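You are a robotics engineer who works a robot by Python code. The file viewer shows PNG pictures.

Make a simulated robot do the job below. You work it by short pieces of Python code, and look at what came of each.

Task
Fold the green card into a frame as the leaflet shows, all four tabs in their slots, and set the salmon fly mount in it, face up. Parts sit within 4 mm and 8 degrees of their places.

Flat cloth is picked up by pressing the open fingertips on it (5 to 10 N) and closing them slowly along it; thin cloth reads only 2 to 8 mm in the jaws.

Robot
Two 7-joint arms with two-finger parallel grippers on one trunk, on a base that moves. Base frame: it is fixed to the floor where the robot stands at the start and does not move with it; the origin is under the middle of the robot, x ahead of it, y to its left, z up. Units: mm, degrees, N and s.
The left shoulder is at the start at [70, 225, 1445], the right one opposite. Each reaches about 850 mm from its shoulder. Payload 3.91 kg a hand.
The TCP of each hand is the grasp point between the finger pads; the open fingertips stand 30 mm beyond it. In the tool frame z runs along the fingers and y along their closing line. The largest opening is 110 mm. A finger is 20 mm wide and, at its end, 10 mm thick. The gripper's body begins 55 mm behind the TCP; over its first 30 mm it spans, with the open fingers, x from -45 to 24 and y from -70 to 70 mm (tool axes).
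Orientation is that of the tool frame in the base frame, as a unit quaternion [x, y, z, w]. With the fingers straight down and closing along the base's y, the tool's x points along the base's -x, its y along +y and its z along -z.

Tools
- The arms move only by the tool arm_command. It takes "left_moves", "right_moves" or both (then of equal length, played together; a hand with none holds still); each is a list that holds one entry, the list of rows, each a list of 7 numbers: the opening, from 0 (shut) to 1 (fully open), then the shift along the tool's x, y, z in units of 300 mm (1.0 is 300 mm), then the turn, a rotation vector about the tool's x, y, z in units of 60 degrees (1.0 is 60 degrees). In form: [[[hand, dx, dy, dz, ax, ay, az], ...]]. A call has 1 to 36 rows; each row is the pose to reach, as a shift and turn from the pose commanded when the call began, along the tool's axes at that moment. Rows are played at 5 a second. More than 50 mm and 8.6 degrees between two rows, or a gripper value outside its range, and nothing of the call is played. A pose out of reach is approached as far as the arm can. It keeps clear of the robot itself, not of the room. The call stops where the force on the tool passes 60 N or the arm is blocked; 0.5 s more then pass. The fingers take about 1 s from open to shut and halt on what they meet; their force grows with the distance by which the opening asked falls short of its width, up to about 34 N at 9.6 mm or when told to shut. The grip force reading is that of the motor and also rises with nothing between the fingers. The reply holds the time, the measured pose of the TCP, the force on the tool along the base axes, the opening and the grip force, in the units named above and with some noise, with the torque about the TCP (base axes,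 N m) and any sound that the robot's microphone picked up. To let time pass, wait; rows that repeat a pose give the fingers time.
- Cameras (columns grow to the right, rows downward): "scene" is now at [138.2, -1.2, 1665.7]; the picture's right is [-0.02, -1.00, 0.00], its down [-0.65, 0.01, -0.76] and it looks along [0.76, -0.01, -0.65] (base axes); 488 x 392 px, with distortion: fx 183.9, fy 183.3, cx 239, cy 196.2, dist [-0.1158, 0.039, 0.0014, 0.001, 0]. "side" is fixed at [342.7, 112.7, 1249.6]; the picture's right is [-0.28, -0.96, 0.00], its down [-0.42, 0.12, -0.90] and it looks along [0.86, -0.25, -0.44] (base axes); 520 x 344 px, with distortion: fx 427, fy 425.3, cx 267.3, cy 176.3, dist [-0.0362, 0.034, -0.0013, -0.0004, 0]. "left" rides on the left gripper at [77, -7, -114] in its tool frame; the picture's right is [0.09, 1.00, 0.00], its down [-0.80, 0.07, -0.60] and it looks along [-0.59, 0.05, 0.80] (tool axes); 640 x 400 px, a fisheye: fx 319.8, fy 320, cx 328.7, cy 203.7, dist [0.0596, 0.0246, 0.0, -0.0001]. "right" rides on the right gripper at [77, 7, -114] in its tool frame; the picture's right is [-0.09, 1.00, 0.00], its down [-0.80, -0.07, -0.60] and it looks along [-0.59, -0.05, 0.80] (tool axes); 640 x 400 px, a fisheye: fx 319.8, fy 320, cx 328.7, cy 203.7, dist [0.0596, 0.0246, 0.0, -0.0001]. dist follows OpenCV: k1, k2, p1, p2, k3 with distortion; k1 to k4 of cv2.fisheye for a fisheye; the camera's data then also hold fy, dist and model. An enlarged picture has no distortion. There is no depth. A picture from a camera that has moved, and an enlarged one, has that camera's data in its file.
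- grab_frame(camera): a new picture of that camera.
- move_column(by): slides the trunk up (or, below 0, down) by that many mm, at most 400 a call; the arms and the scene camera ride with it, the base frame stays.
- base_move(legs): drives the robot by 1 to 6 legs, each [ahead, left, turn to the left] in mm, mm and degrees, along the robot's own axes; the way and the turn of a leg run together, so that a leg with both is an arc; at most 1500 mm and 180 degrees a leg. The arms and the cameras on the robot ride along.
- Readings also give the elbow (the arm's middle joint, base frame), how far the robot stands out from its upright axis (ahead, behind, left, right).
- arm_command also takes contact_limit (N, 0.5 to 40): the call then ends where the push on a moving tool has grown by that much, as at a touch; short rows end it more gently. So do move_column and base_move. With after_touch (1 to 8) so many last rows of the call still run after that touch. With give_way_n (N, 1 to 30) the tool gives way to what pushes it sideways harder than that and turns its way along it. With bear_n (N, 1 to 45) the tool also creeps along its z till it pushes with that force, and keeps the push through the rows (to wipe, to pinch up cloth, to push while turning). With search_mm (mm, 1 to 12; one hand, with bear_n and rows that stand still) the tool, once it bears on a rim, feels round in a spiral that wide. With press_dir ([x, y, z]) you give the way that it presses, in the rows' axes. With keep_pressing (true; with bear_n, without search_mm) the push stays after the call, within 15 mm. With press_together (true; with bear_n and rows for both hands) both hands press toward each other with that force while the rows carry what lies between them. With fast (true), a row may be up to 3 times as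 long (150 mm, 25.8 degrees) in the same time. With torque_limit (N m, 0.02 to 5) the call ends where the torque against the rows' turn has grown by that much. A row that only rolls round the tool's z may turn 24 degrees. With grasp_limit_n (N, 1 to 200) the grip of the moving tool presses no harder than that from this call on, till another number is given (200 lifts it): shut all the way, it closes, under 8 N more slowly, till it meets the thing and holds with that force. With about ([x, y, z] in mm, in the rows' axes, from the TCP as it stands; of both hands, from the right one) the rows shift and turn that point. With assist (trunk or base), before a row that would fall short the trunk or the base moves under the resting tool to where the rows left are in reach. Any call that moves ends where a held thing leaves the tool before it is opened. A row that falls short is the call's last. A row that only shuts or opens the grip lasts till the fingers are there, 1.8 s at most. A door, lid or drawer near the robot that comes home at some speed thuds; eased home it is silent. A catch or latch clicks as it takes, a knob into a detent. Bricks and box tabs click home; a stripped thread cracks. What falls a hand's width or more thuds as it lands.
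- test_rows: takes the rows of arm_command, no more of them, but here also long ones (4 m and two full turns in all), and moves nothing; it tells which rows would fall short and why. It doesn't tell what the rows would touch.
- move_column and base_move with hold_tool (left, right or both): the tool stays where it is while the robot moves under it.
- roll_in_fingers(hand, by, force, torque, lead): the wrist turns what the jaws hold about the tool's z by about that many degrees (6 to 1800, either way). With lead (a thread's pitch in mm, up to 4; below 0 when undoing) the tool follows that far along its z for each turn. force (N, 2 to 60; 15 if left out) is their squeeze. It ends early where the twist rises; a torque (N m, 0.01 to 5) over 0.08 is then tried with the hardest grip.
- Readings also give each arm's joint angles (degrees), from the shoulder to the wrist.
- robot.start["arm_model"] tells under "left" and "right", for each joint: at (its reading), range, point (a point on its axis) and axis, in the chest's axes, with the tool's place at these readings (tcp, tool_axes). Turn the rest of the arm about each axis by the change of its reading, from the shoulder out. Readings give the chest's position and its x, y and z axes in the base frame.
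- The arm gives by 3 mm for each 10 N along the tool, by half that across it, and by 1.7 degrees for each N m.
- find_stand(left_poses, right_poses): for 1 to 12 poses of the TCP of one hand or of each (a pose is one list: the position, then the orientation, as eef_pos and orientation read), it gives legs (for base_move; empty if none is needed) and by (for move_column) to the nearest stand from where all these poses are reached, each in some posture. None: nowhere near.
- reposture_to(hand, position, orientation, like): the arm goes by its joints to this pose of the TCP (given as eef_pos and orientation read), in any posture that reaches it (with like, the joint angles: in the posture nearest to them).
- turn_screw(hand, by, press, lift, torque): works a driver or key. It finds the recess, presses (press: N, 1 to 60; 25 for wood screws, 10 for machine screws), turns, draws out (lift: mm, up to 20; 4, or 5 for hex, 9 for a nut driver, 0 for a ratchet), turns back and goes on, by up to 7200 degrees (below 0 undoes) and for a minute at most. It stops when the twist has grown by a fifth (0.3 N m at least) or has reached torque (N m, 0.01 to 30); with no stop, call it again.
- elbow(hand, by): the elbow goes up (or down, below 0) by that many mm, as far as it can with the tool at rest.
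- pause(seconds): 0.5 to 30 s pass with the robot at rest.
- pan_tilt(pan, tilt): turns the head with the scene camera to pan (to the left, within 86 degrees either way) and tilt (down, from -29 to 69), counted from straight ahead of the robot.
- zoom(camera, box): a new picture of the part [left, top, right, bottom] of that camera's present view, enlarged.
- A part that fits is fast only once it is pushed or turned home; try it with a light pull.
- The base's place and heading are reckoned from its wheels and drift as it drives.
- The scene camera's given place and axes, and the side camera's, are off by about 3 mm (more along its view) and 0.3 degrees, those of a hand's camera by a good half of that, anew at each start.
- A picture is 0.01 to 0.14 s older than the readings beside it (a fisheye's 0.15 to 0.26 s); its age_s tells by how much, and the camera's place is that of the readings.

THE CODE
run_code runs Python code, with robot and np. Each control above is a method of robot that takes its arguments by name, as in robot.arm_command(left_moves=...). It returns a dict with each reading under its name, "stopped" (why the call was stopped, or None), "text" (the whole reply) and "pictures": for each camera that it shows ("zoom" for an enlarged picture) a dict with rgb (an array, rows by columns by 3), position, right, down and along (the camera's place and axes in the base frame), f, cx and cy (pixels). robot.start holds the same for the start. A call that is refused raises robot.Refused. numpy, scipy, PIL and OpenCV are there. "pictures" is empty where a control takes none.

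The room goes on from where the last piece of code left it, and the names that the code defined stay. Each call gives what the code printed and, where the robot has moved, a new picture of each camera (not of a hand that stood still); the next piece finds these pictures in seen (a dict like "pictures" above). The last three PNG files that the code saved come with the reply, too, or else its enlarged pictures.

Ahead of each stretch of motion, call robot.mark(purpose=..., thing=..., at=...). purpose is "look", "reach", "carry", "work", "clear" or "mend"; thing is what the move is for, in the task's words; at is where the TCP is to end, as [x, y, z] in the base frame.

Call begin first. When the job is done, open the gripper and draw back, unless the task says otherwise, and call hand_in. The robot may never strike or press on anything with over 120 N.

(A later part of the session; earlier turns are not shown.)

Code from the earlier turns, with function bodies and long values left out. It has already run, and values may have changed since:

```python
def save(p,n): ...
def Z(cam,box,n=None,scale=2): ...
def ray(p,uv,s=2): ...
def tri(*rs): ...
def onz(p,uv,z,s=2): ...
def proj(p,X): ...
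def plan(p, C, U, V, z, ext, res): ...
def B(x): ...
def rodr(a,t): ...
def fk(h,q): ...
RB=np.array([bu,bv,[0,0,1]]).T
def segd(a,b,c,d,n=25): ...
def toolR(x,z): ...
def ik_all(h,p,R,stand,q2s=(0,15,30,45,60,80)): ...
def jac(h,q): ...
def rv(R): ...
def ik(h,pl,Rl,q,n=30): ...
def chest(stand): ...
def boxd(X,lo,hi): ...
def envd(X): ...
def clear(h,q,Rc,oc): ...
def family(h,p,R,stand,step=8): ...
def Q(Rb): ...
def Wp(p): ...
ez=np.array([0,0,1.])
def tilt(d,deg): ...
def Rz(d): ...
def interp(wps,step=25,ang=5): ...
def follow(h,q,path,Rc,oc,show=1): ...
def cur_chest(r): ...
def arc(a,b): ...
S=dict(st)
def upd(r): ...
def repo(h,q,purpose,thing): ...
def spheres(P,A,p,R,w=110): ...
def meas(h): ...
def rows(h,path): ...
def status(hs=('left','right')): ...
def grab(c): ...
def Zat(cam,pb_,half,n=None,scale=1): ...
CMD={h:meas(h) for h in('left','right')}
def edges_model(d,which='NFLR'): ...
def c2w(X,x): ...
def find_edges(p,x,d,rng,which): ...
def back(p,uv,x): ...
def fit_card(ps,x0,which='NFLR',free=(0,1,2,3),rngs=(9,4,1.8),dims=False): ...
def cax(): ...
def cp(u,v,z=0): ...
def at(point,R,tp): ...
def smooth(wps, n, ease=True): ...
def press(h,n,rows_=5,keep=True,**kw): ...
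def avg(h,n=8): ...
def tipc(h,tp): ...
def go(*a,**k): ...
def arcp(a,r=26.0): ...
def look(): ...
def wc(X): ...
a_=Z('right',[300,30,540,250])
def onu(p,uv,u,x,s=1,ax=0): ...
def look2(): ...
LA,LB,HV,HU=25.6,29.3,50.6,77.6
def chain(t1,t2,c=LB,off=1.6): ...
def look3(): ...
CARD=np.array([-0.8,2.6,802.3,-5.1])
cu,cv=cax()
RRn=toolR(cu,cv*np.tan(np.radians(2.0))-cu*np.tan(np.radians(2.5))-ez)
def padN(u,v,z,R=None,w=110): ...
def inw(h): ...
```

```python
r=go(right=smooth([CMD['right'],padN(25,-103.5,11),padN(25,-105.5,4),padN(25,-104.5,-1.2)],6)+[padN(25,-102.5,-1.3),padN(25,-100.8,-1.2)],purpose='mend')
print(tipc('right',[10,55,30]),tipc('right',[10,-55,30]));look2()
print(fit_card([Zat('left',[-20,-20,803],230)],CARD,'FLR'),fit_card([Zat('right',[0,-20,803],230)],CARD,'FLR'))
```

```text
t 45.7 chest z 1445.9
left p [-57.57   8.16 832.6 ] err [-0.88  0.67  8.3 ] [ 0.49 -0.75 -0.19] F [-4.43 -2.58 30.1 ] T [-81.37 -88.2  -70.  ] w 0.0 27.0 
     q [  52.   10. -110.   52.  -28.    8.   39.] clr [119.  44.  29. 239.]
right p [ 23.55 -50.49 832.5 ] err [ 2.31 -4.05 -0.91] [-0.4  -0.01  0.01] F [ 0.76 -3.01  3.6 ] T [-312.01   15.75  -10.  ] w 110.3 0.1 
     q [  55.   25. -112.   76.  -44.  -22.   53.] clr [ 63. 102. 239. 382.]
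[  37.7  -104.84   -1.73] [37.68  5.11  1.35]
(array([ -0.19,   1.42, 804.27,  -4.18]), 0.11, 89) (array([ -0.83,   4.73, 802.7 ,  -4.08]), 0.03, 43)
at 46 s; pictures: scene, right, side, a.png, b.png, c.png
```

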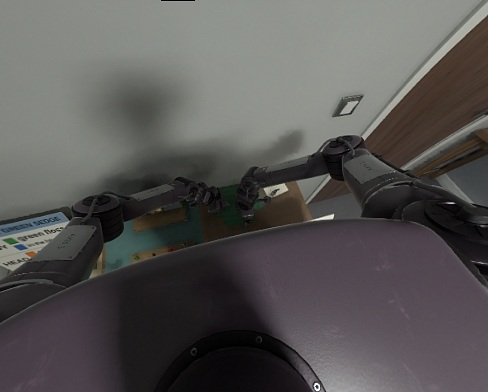

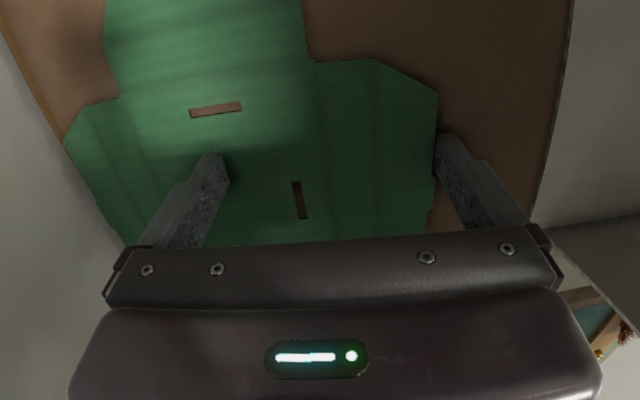

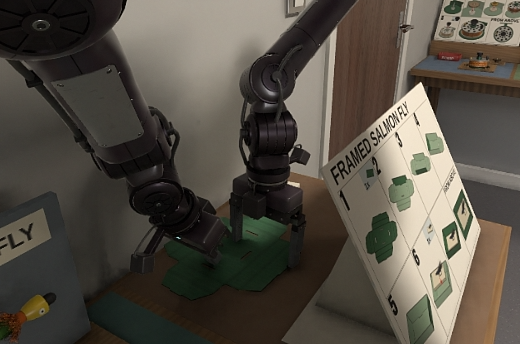

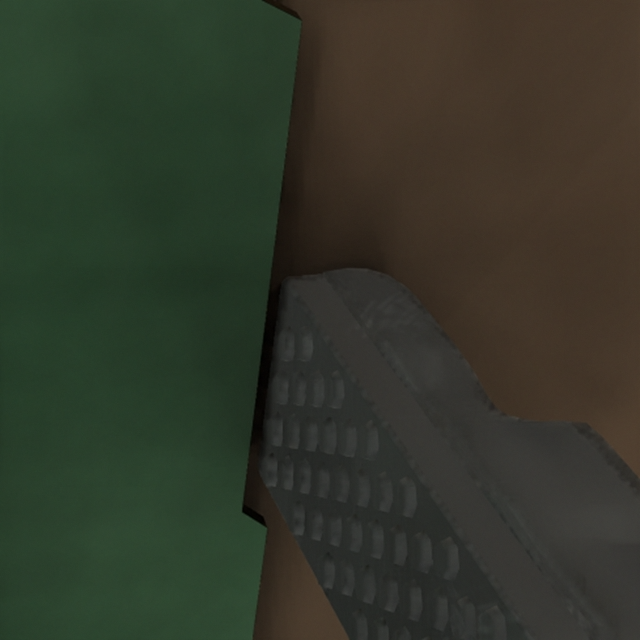

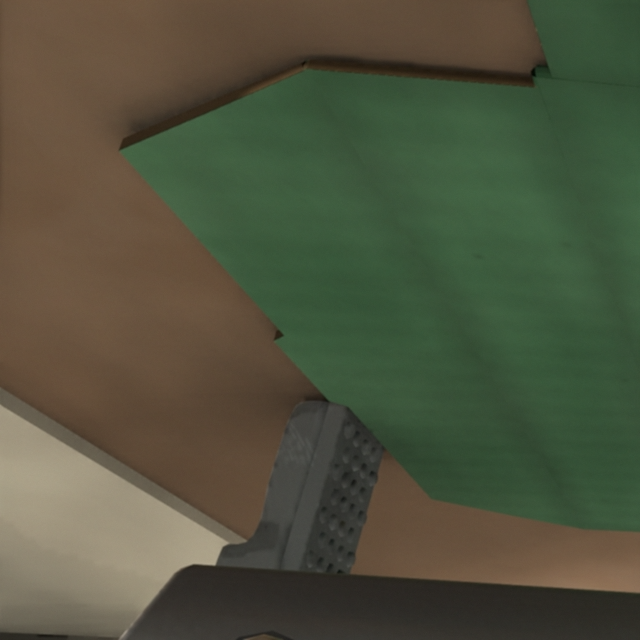

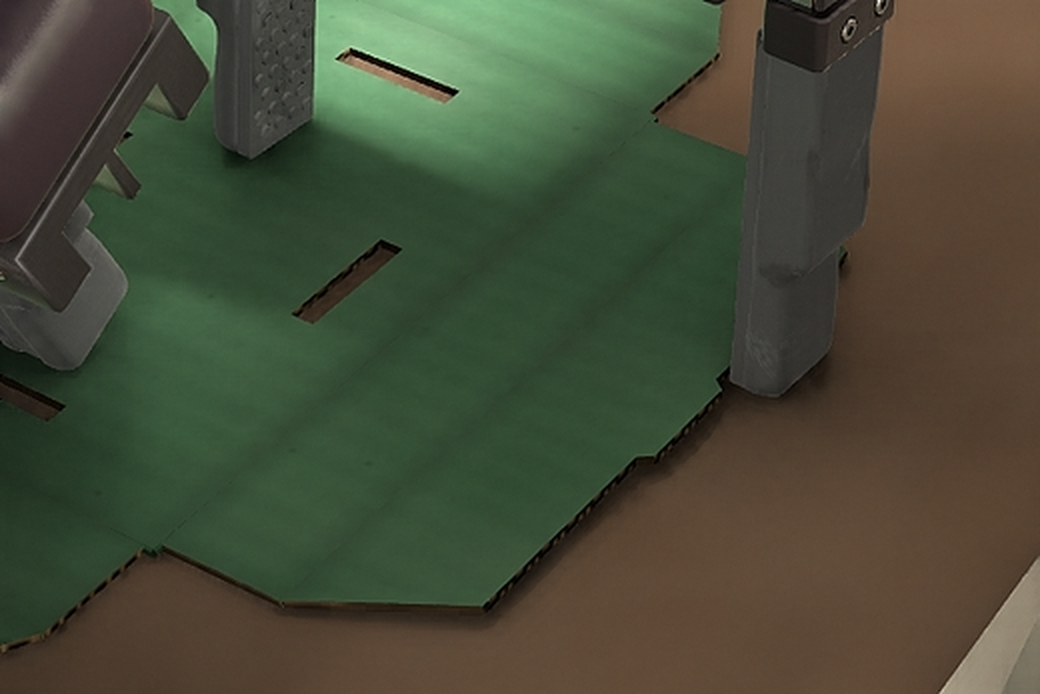

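```python
def FT(h):
    A=Rz(CARD[3]).T@RB.T;return A@np.array(S[h+'_ft_force']),1000*A@np.array(S[h+'_ft_torque'])
def rep(h='right',tp=(10,55,30)): print('t',S['time'],'tip',tipc(h,tp),'F,T',*FT(h),'cz',S['chest position'][2])
r=go(right=[padN(24,-99.8,-1),padN(24,-99.2,-0.3)],purpose='work',quiet=True);rep();Z('right',[390,100,490,190],'a.png',1)
r=go(right=[padN(24,-99.1+inw(h+3)*0.9,h-0.3) for h in(2,5,8.5,12)],quiet=True);rep()
Z('right',[390,100,490,190],'b.png',1);b_=Z('left',[100,100,240,240],'c.png',1)
```

```text
t 46.3 tip [  37.61 -104.34   -1.63] F,T [ 2.22 -4.49  3.  ] [-322.56  -41.92   10.  ] cz 1445.8
t 47.4 tip [  37.23 -100.93    9.38] F,T [ 1.53 -6.86  0.  ] [-218.92  -71.23  140.  ] cz 1445.9
at 47 s; pictures: scene, right, side, a.png, b.png, c.png
```

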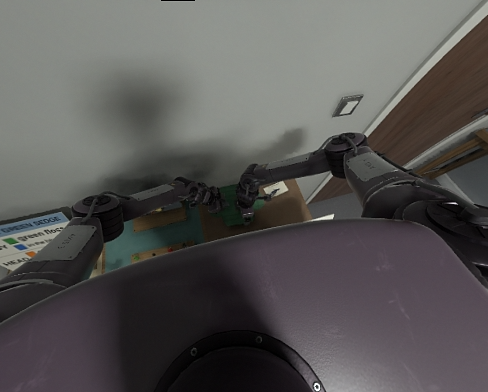

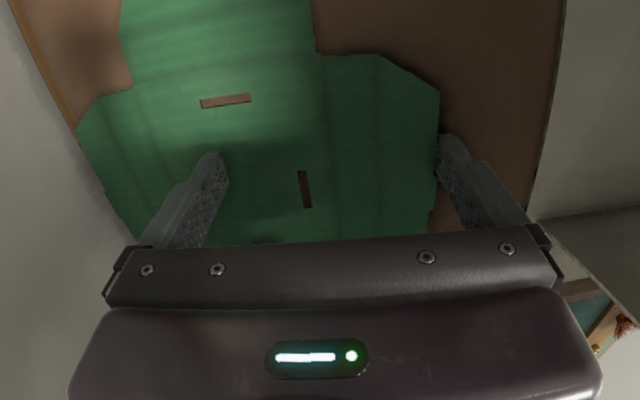

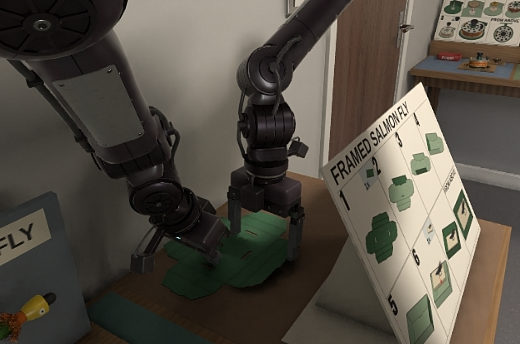

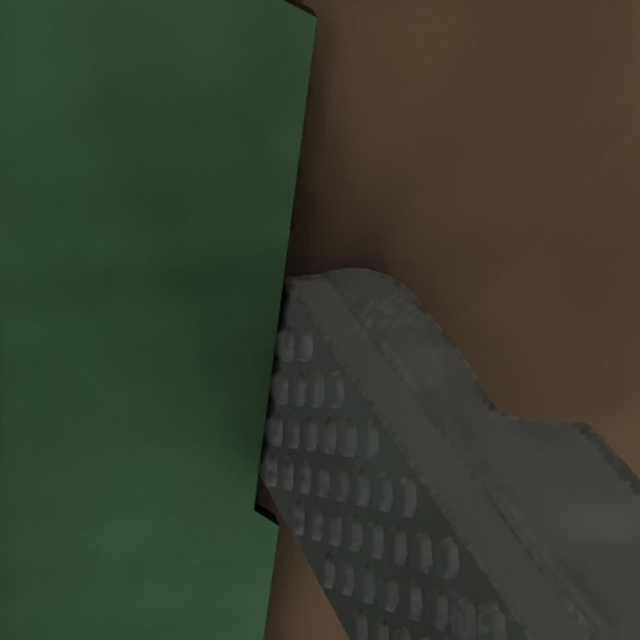

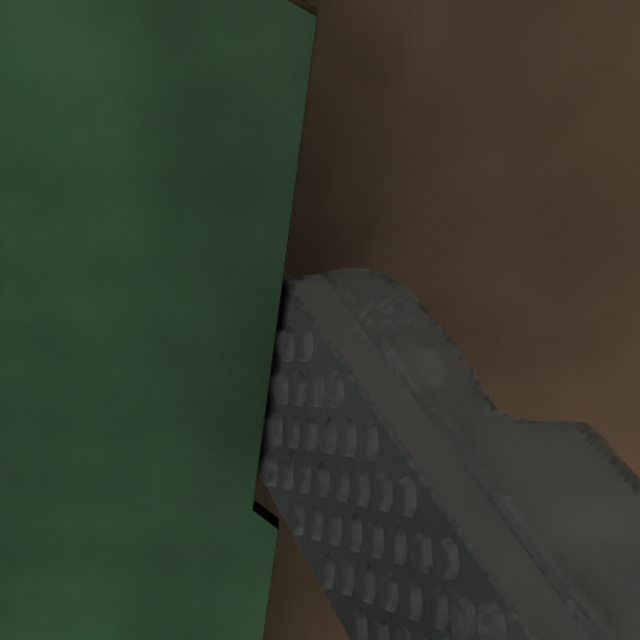

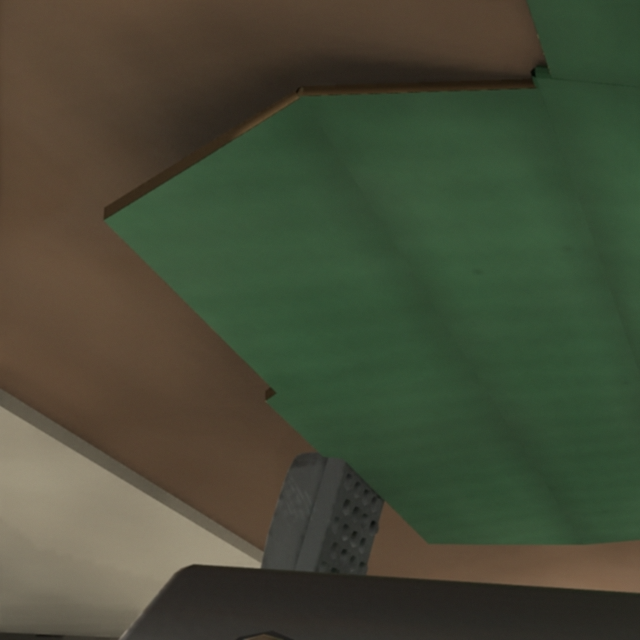

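```python
def polar(phi,rad): return padN(24,-47.4-rad*np.cos(np.radians(phi))+2,rad*np.sin(np.radians(phi))+0.3)
r=go(right=[polar(a,b) for a,b in((16,51.3),(21,51.2),(26,51.0),(31,50.8),(35,50.6))],quiet=True);rep()
Z('right',[390,100,490,190],'a.png',1);b_=Z('left',[100,100,260,260],'b.png',1);c_=Z('side',[205,205,315,300],'c.png')
```

```text
t 48.7 tip [ 38.03 -92.35  28.41] F,T [ 3.87 -7.27  2.3 ] [-400.6   -44.93  230.  ] cz 1445.7
at 49 s; pictures: scene, right, side, a.png, b.png, c.png
```

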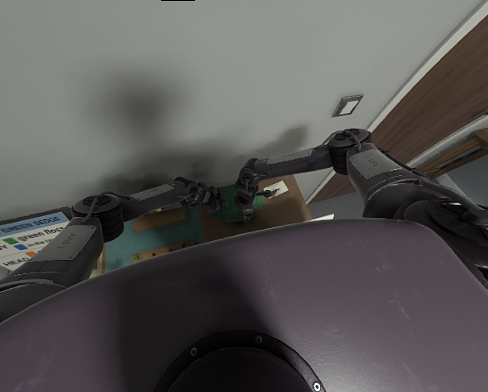

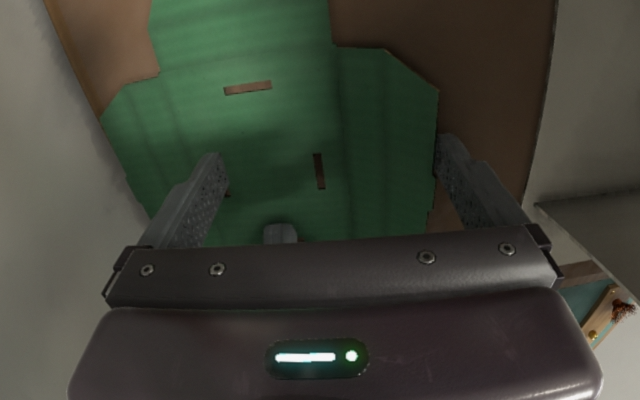

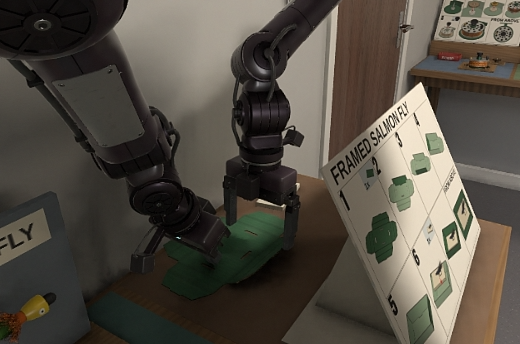

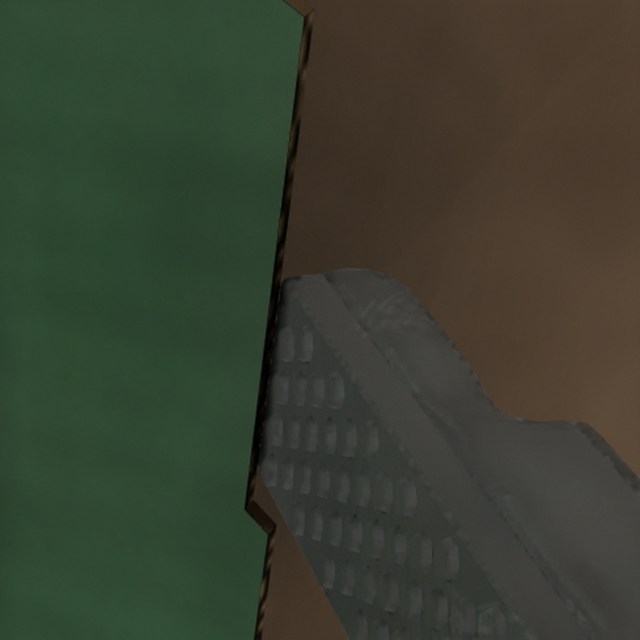

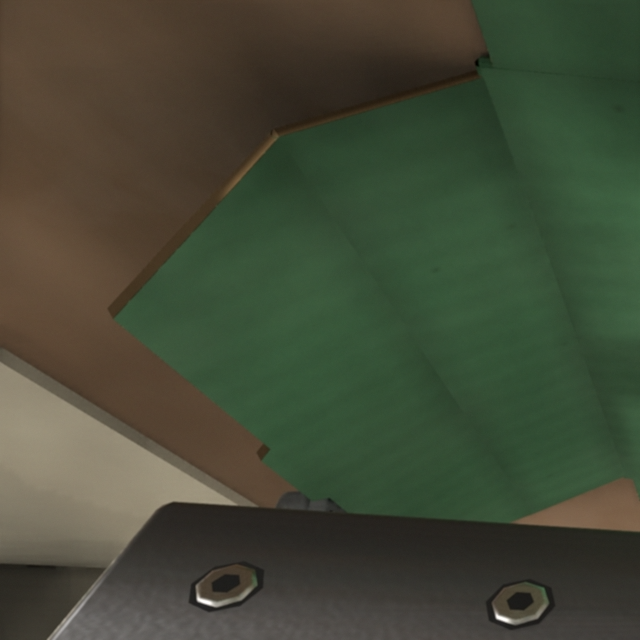

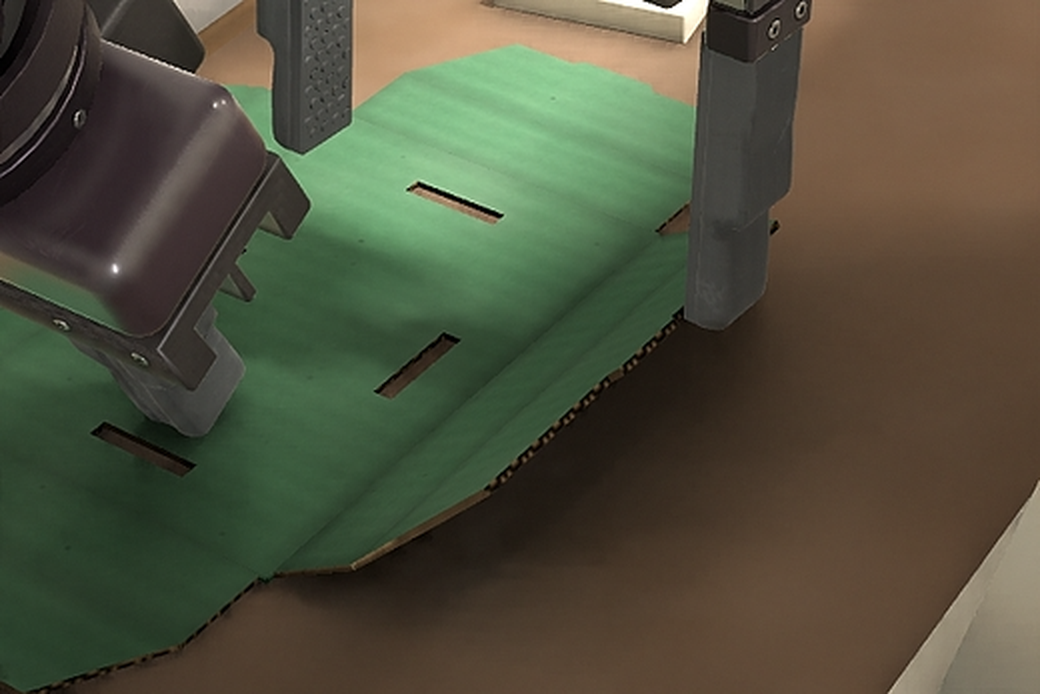

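```python
xl=fit_card([Zat('left',[-20,-20,803],230)],CARD,'FLR')[0];xr=fit_card([Zat('right',[0,-20,803],230)],CARD,'FLR');print(xl,xr)
def angs(a,b,c):
    t1=np.degrees(np.arctan2(b[2]-a[2],-(b[1]-a[1])));t=np.degrees(np.arctan2(c[2]-b[2],-(c[1]-b[1])))%360;print(a,b,c,'t1,t2',round(t1),round(t-t1))
angs(onu(b_,(478,79),-75.6,xl),onu(b_,(279,134),-75.6,xl),onu(b_,(114,318),-59,xl));status()
```

```text
[  0.96   5.55 804.11  -3.71] (array([ -1.38,   6.08, 803.8 ,  -3.64]), 0.07, 67)
[-75.6  -51.09   0.43] [-75.6  -72.95  11.64] [-59.   -95.69  30.21] t1,t2 27 12
left p [-57.45   8.59 832.6 ] err [-0.75  1.1   8.3 ] [ 0.41 -0.91 -0.1 ] F [-4.48 -1.31 30.7 ] T [-74.59 -80.85  10.  ] w 0.0 26.2 
     q [  52.   10. -109.   52.  -28.    8.   39.] clr [118.  45.  30. 238.]
right p [ 24.46 -37.86 862.2 ] err [ 2.97 -5.4  -1.73] [-0.86 -0.08  0.53] F [ 3.21 -7.58  2.3 ] T [-403.01   -9.14  230.  ] w 110.3 0.0 
     q [  58.   27. -110.   80.  -48.  -21.   54.] clr [ 79.  92. 237. 387.]
at 49 s; pictures: 161_zoom.png, 163_zoom.png
```

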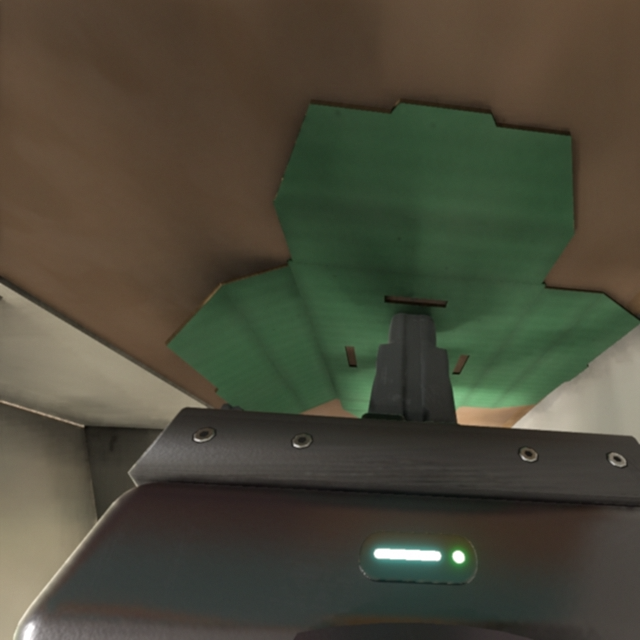

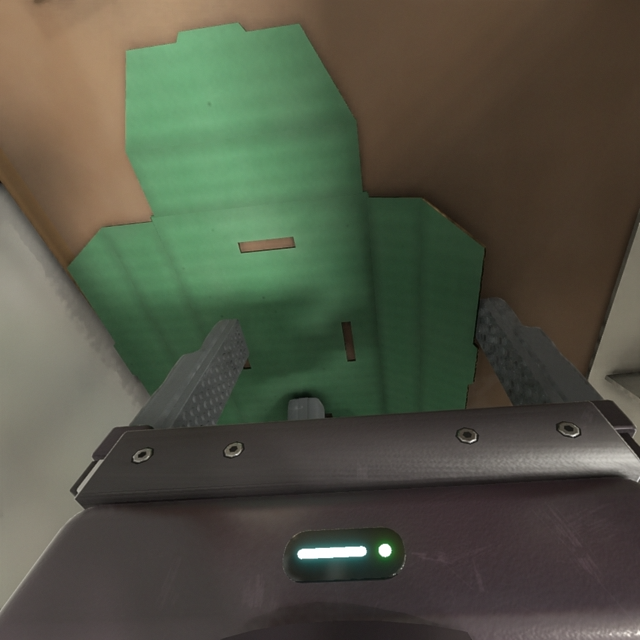

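```python
CARD=np.array([-1.,5.8,802.3,-3.7]);cu,cv=cax()
RRn=toolR(cu,cv*np.tan(np.radians(1.5))-cu*np.tan(np.radians(1.5))-ez)
t0=tipc('right',[10,55,30]);print(t0);d0=np.array([t0[1]+chain(27,12)[0],t0[2]-chain(27,12)[1]]);print(d0)
P=[]
for t,o in[((31,14),(5.8,1.5)),((34,20),(5.8,1.0)),((36,29),(5,0.8)),((37,39),(4.3,0.6)),((37,47),(3.8,0.4)),((37,54),(3.5,0))]:
    s,z=chain(*t);P.append(padN(24.5,d0[0]-s+o[0],d0[1]+z+o[1]))
r=go(right=P,quiet=True);rep()
Z('right',[380,80,490,200],'a.png',1);b_=Z('left',[110,100,310,280],'b.png',1);c_=Z('side',[205,205,315,300],'c.png')
```

```text
[ 36.17 -96.43  28.41]
[-49.84  -0.4 ]
t 50.2 tip [ 35.92 -68.03  43.49] F,T [ 0.1  -1.62  1.4 ] [-135.83    7.04   10.  ] cz 1445.0
at 50 s; pictures: scene, right, side, a.png, b.png, c.png
```

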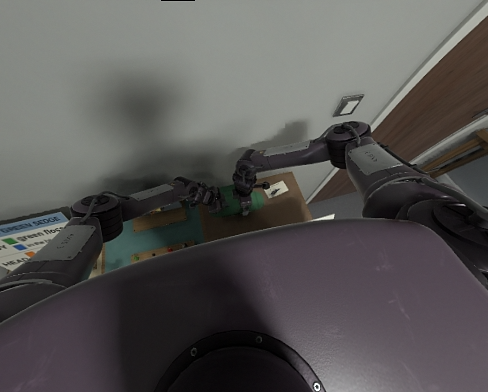

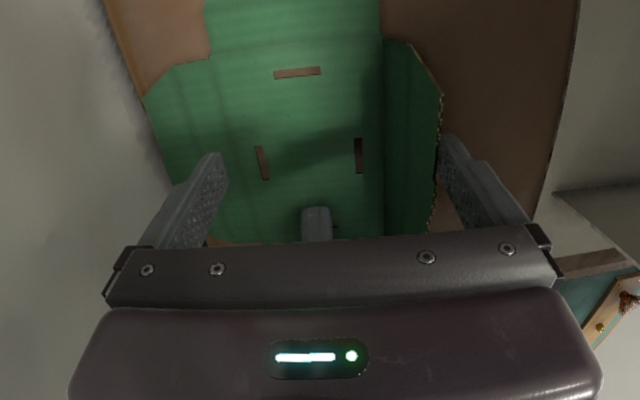

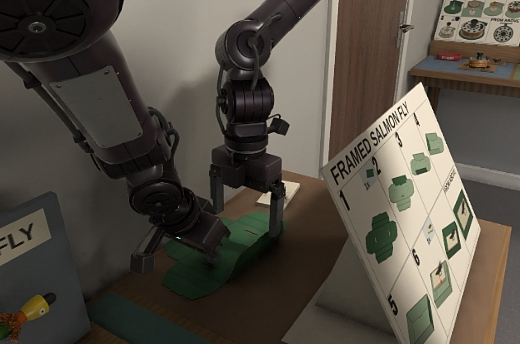

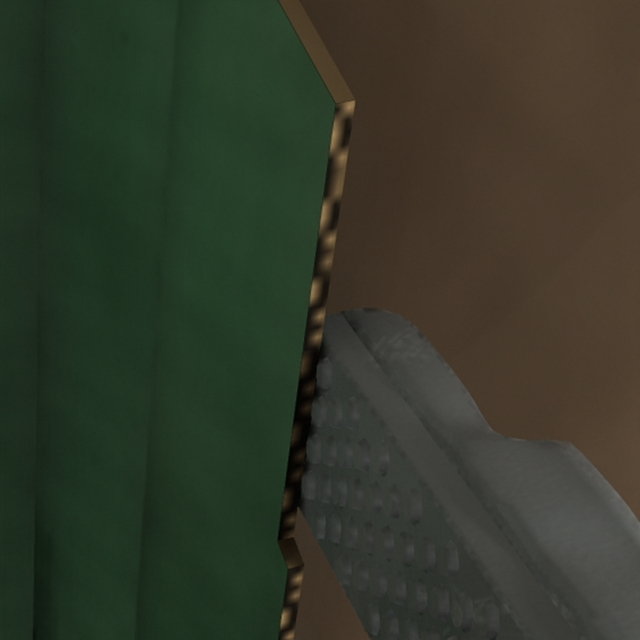

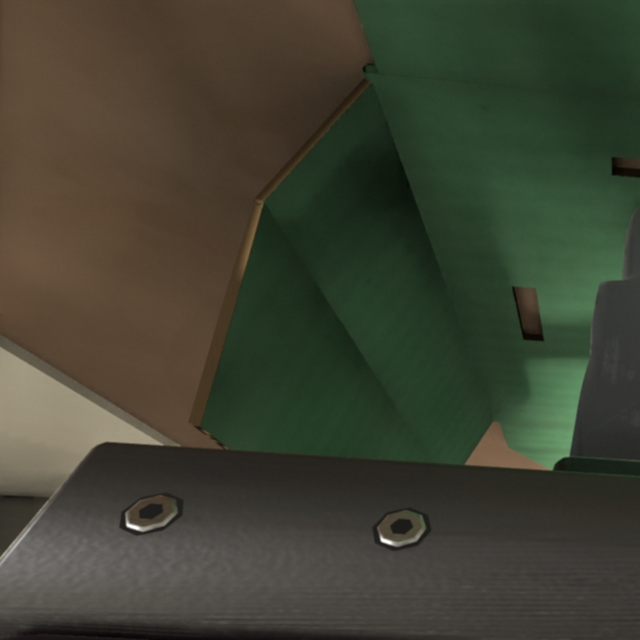

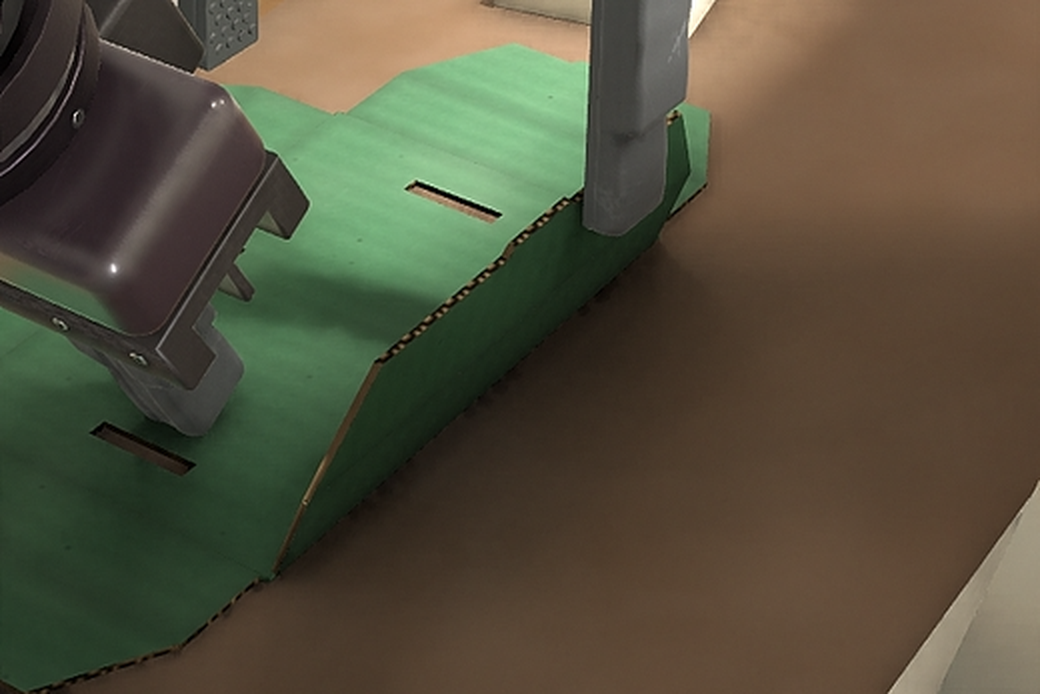

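```python
xl=fit_card([Zat('left',[-20,-20,803],230)],CARD,'FLR')[0];xr=fit_card([Zat('right',[0,0,803],230)],CARD,'FLR');print(xl,xr)
angs(onu(b_,(370,85),-75.6,xl),onu(b_,(265,203),-75.6,xl),onu(b_,(200,428),-59,xl));p=Z('side',[225,240,275,295],'a.png',1)
```

```text
[  1.16   5.83 804.05  -3.52] (array([ -1.23,   8.68, 802.62,  -3.8 ]), 0.11, 72)
[-75.6  -50.3    0.73] [-75.6  -60.65  23.04] [-59.   -69.22  51.22] t1,t2 65 8
at 50 s; pictures: a.png
```

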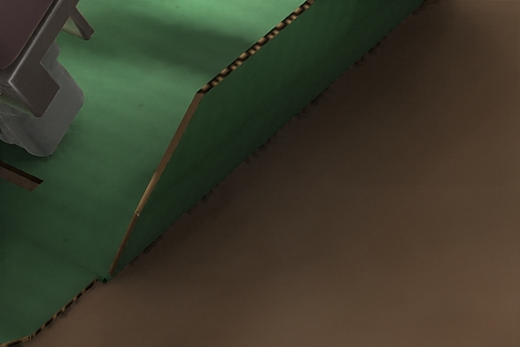

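```python
CARD=np.array([-0.8,7.0,802.3,-3.6]);cu,cv=cax()
def pinchN(u,t1,tl,c):
    # mid-plane of the outer panel between the pads, fingertips c from the outer crease, hand leaning inward by tl
    s,z=chain(t1,90+tl-t1,c,0.8);R=toolR(cu,tilt(-cv,tl));return at(cp(u,-HV-s+1.3,z),R,[0,0,30])
tgt=pinchN(25,70,0,16.5);p0,R0=CMD['right'];P=interp([(p0,R0),tgt],np.linalg.norm(tgt[0]-p0)/8.9)
P=[(p,R,max(0,110*(1-(i+1.5)/9.2))) for i,(p,R) in enumerate(P)];P.append(P[-1])
r=go(right=P,purpose='work',quiet=True,grasp_limit_n=22);rep(tp=(0,0,30));print(S['right_opening'],S['right_finger_force'])
def look4():
    global a_,b_,c_
    a_=Z('right',[230,20,440,230],'a.png',1);b_=Z('left',[150,100,330,270],'b.png',1);c_=Z('side',[205,205,315,300],'c.png')
look4()
```

```text
t 52.8 tip [ 28.14 -59.74  38.6 ] F,T [-0.33 -0.25  0.4 ] [-27.65  61.12   0.  ] cz 1445.0
44.9 0.2
at 54 s; pictures: scene, right, side, a.png, b.png, c.png
```

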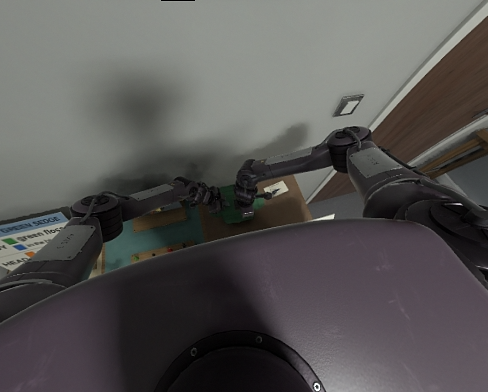

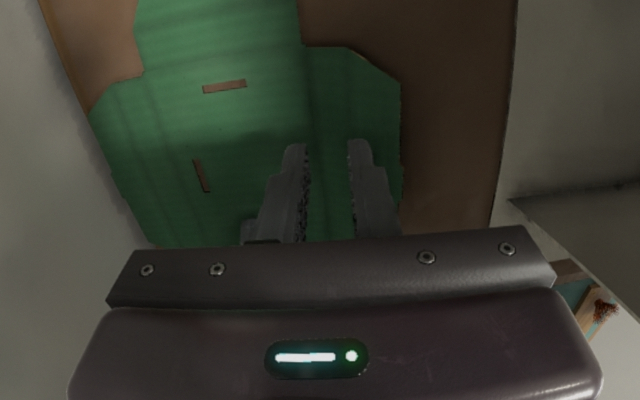

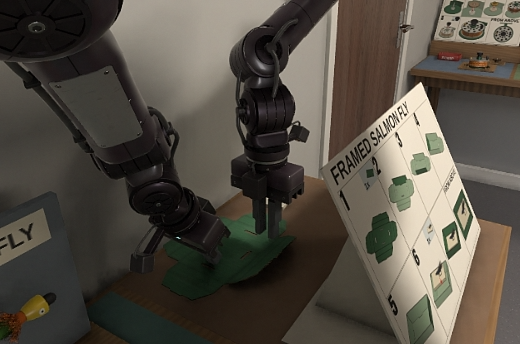

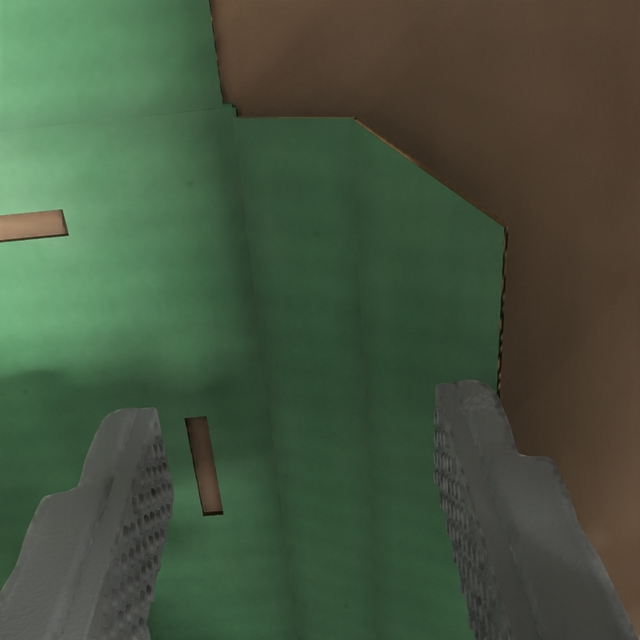

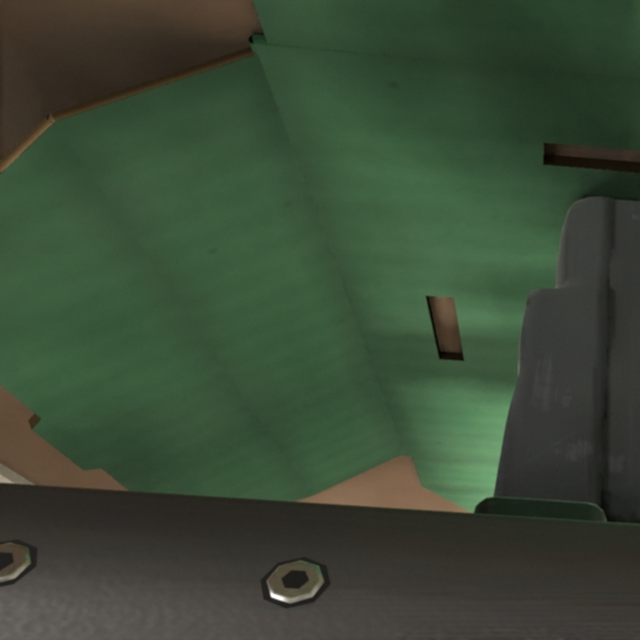

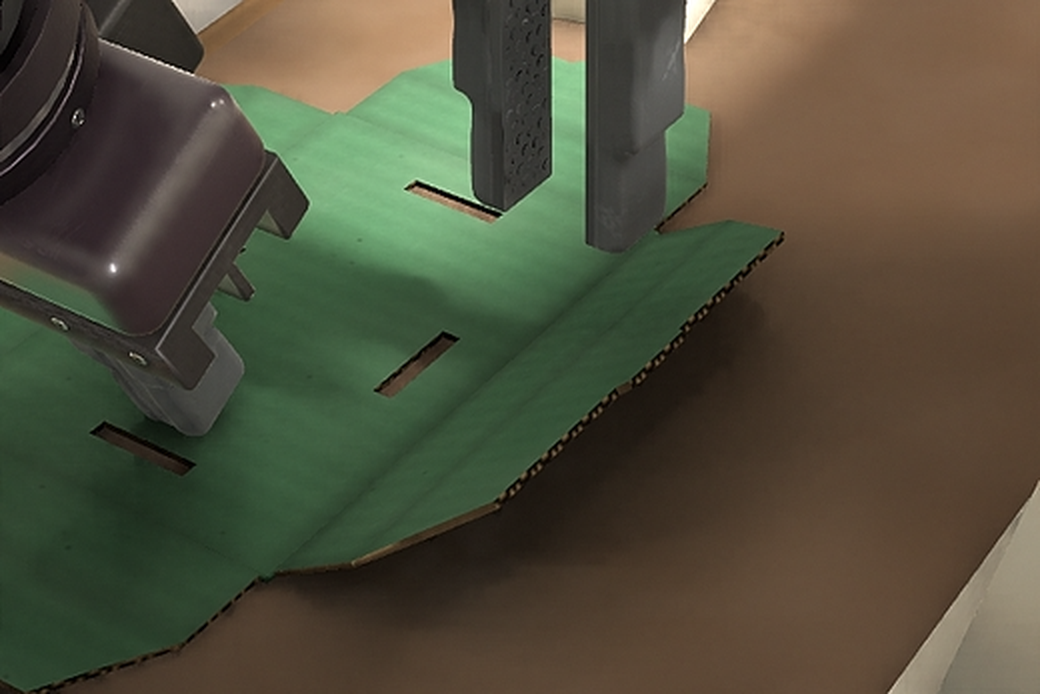

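```python
bb=Z('left',[100,100,260,260],'a.png',1)
RV=toolR(cu,-ez)
def PN(s,z,w,tl=0,u=25,side=1):
    # pad tip edge of the outer (side 1) or inner (side -1) finger at (s,z); side 0: between the pads
    R=toolR(cu,tilt(-cv,tl));return at(cp(u,-HV-s,z),R,[0,side*w/2,30])+(w,)
P=smooth([(*CMD['right'],30),PN(46,34,30),PN(53,24,30),PN(51,13,30)],8)
P+=[PN(54.8*np.cos(np.radians(f))-1.5,54.8*np.sin(np.radians(f))-d,30) for f,d in((29,12),(35,12),(42,12),(49,12.5),(55,13.5),(59,14.5))]
r=go(right=P,purpose='mend',quiet=True,grasp_limit_n=200);rep(tp=(0,15,30));print(S['right_opening'],S['right_finger_force'])
look4()
```

```text
t 57.4 tip [ 27.88 -79.4   29.27] F,T [ 0.65 -2.85  1.1 ] [-35.9   3.4   0. ] cz 1445.2
30.1 0.9
at 57 s; pictures: scene, right, side, a.png, b.png, c.png
```

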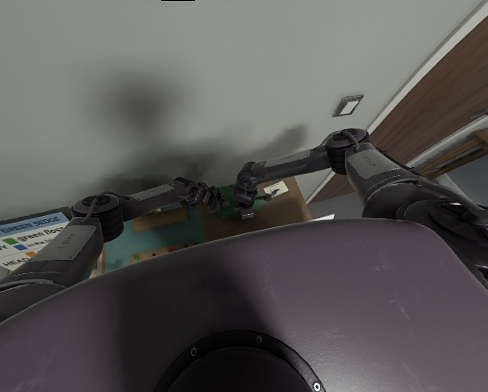

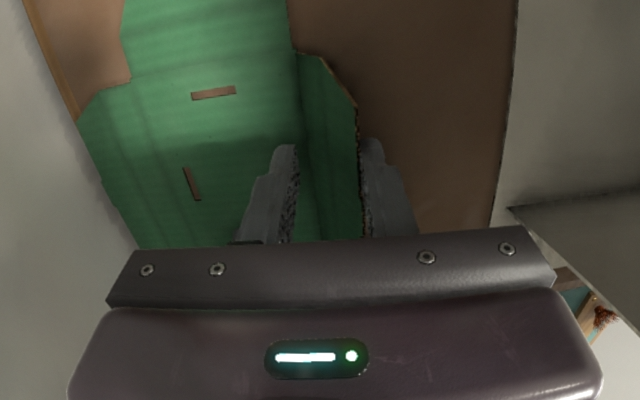

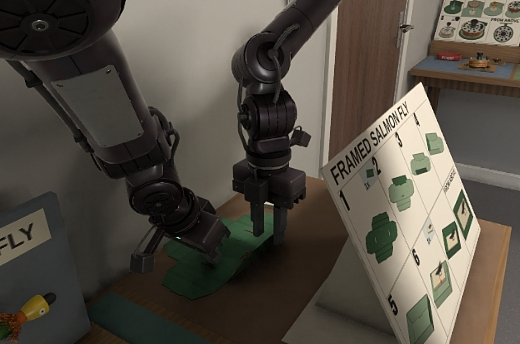

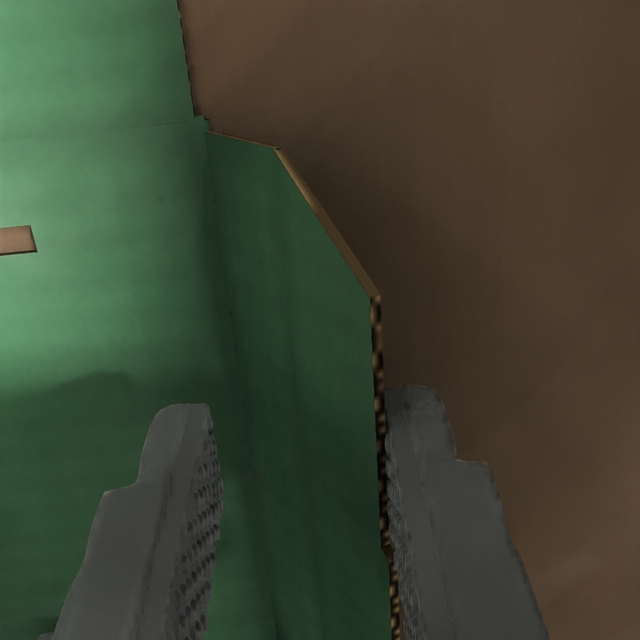

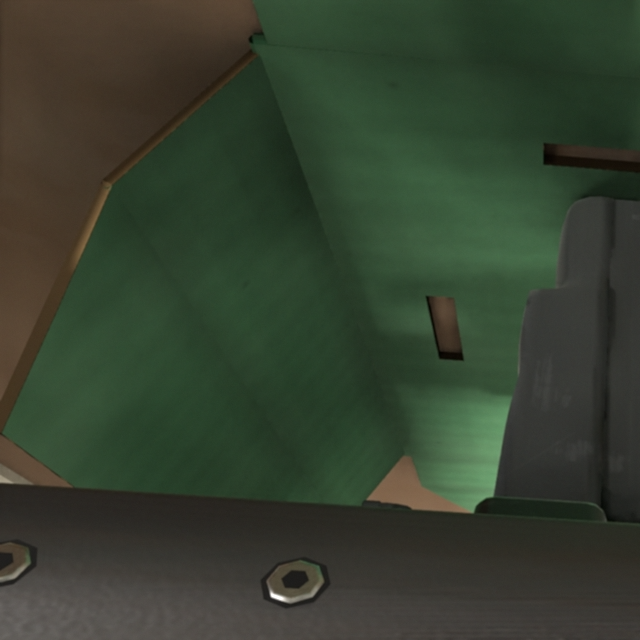

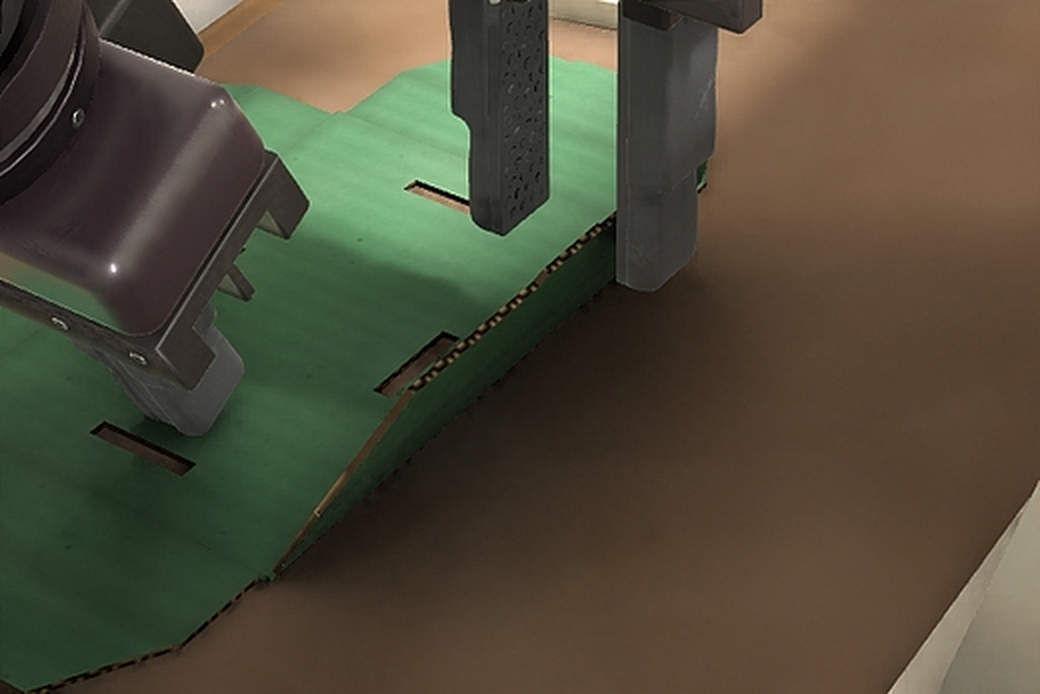

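```python
def fork(t1,tl,c,w=3.5):
    s,z=chain(t1,90+tl-t1,c,0.8);return PN(s-1.5,z+1.5,w,tl,side=0)
P=[fork(60,0,8)]*3+[fork(t1,tl,8) for t1,tl in((54,2),(45,6),(35,10),(25,14),(16,17),(10,20))]
r=go(right=P,purpose='work',quiet=True);rep(tp=(0,0,30));print(S['right_opening'],S['right_finger_force'])
def lookL(n): return Z('left',[130,100,320,280],n,1)
b1=lookL('a.png');status(['right'])
r=go(right=[PN(28,18,20,14),PN(32,22,26,7),PN(34,26,26,0)],quiet=True);rep(tp=(0,13,30))
b2=lookL('b.png');c_=Z('side',[205,205,315,300],'c.png')
```

```text
TEXT ['stopped in row 9 (right hand): the held thing left the tool; the commanded pose is now the measured one']
t 60.4 tip [ 26.29 -72.47  15.16] F,T [-0.35  0.67  2.3 ] [57.72 -8.25 30.  ] cz 1445.8
3.0 1.3
right p [ 21.6  -58.07 846.1 ] err [0. 0. 0.] [0. 0. 0.] F [-0.31  0.7   2.3 ] T [ 57.09 -11.86  30.  ] w 3.0 1.3 
     q [  57.   17. -108.   61.  -62.   -2.   50.] clr [ 59.  48. 224. 386.]
t 61.4 tip [ 27.1  -85.24  27.05] F,T [ 0.72 -0.07  0.5 ] [-43.66   9.7   20.  ] cz 1445.2
at 61 s; pictures: scene, right, side, a.png, b.png, c.png
```

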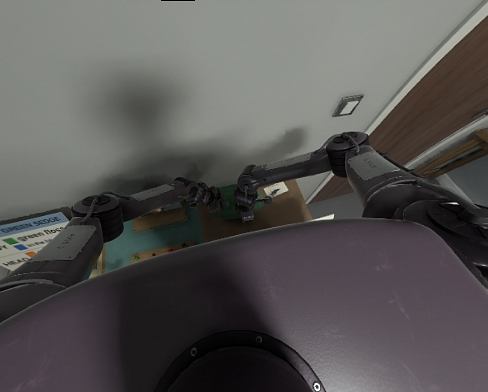

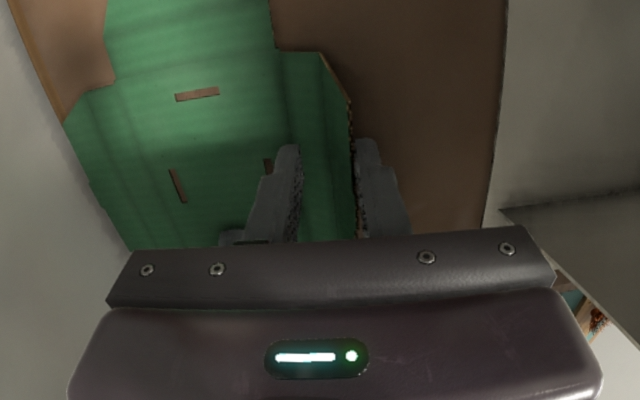

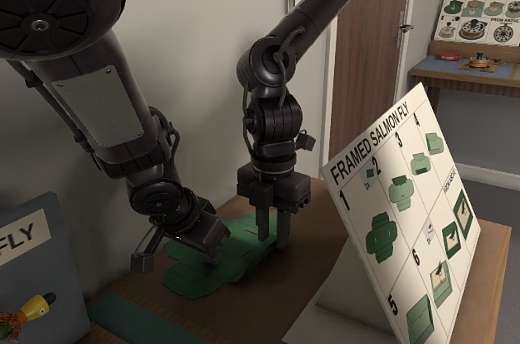

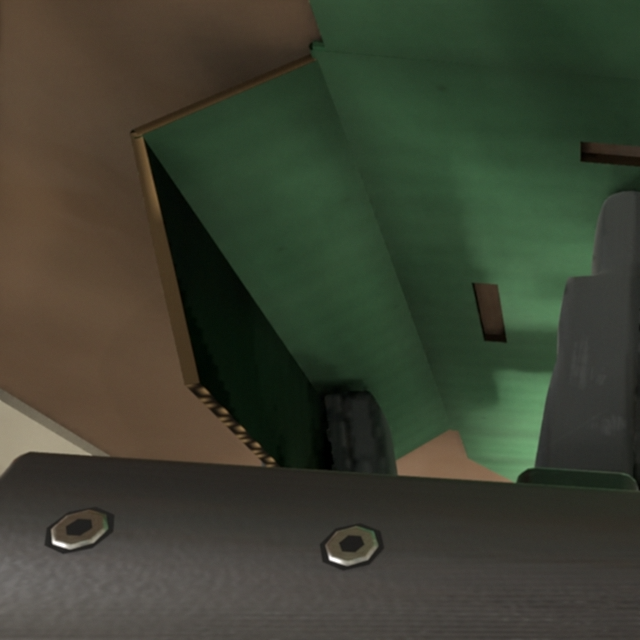

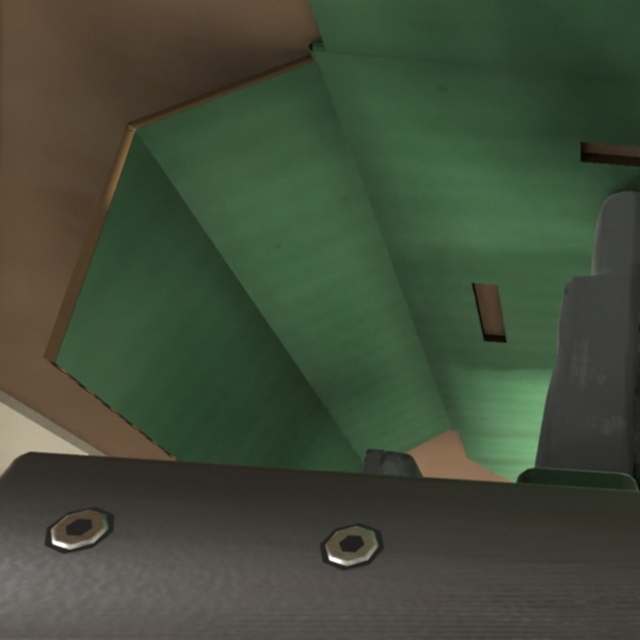

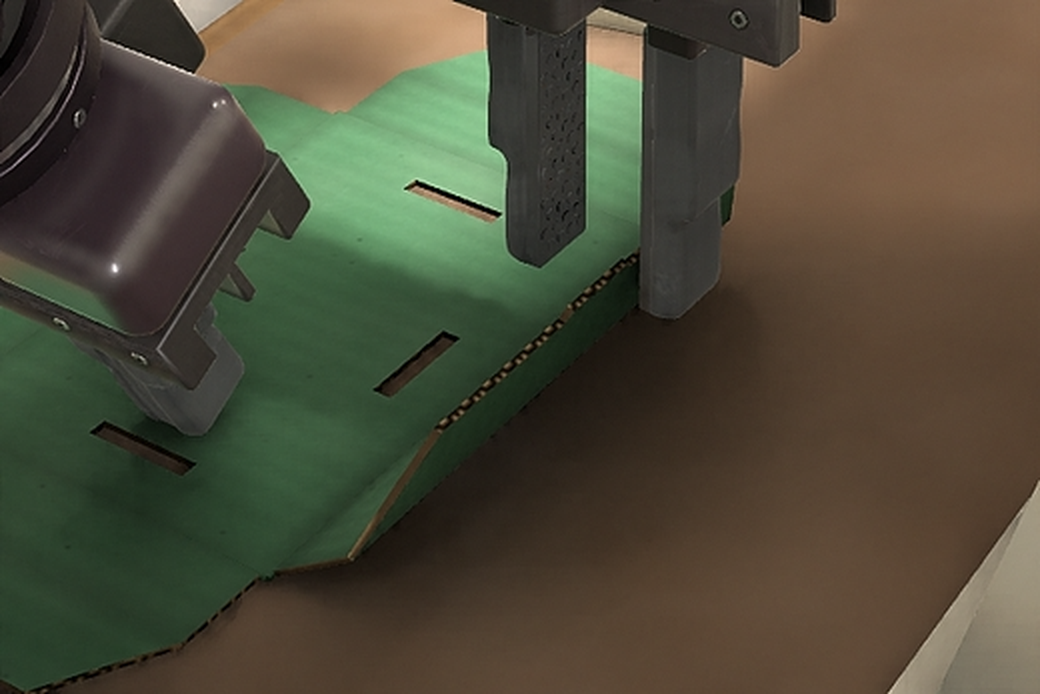

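```python
angs(onu(b1,(313,61),-75.6,xl),onu(b1,(144,137),-75.6,xl),onu(b1,(200,383),-59,xl))
angs(onu(b2,(313,61),-75.6,xl),onu(b2,(136,129),-75.6,xl),onu(b2,(56,363),-59,xl))
print(S['right_opening']);status(['right'])
```

```text
[-75.6  -52.44   0.11] [-75.6  -71.47  15.04] [-59.   -63.91  42.7 ] t1,t2 38 67
[-75.6  -52.41   0.04] [-75.6  -72.78  13.81] [-59.   -83.29  41.11] t1,t2 34 35
26.4
right p [ 21.74 -66.91 859.4 ] err [ 2.08 -0.89  1.1 ] [0.21 0.09 0.08] F [ 0.71 -0.11  0.5 ] T [-42.96  12.42  20.  ] w 26.4 0.1 
     q [  57.   26. -110.   83.  -51.  -25.   57.] clr [ 51. 112. 233. 371.]
at 61 s; pictures: none, as the robot has not moved
```

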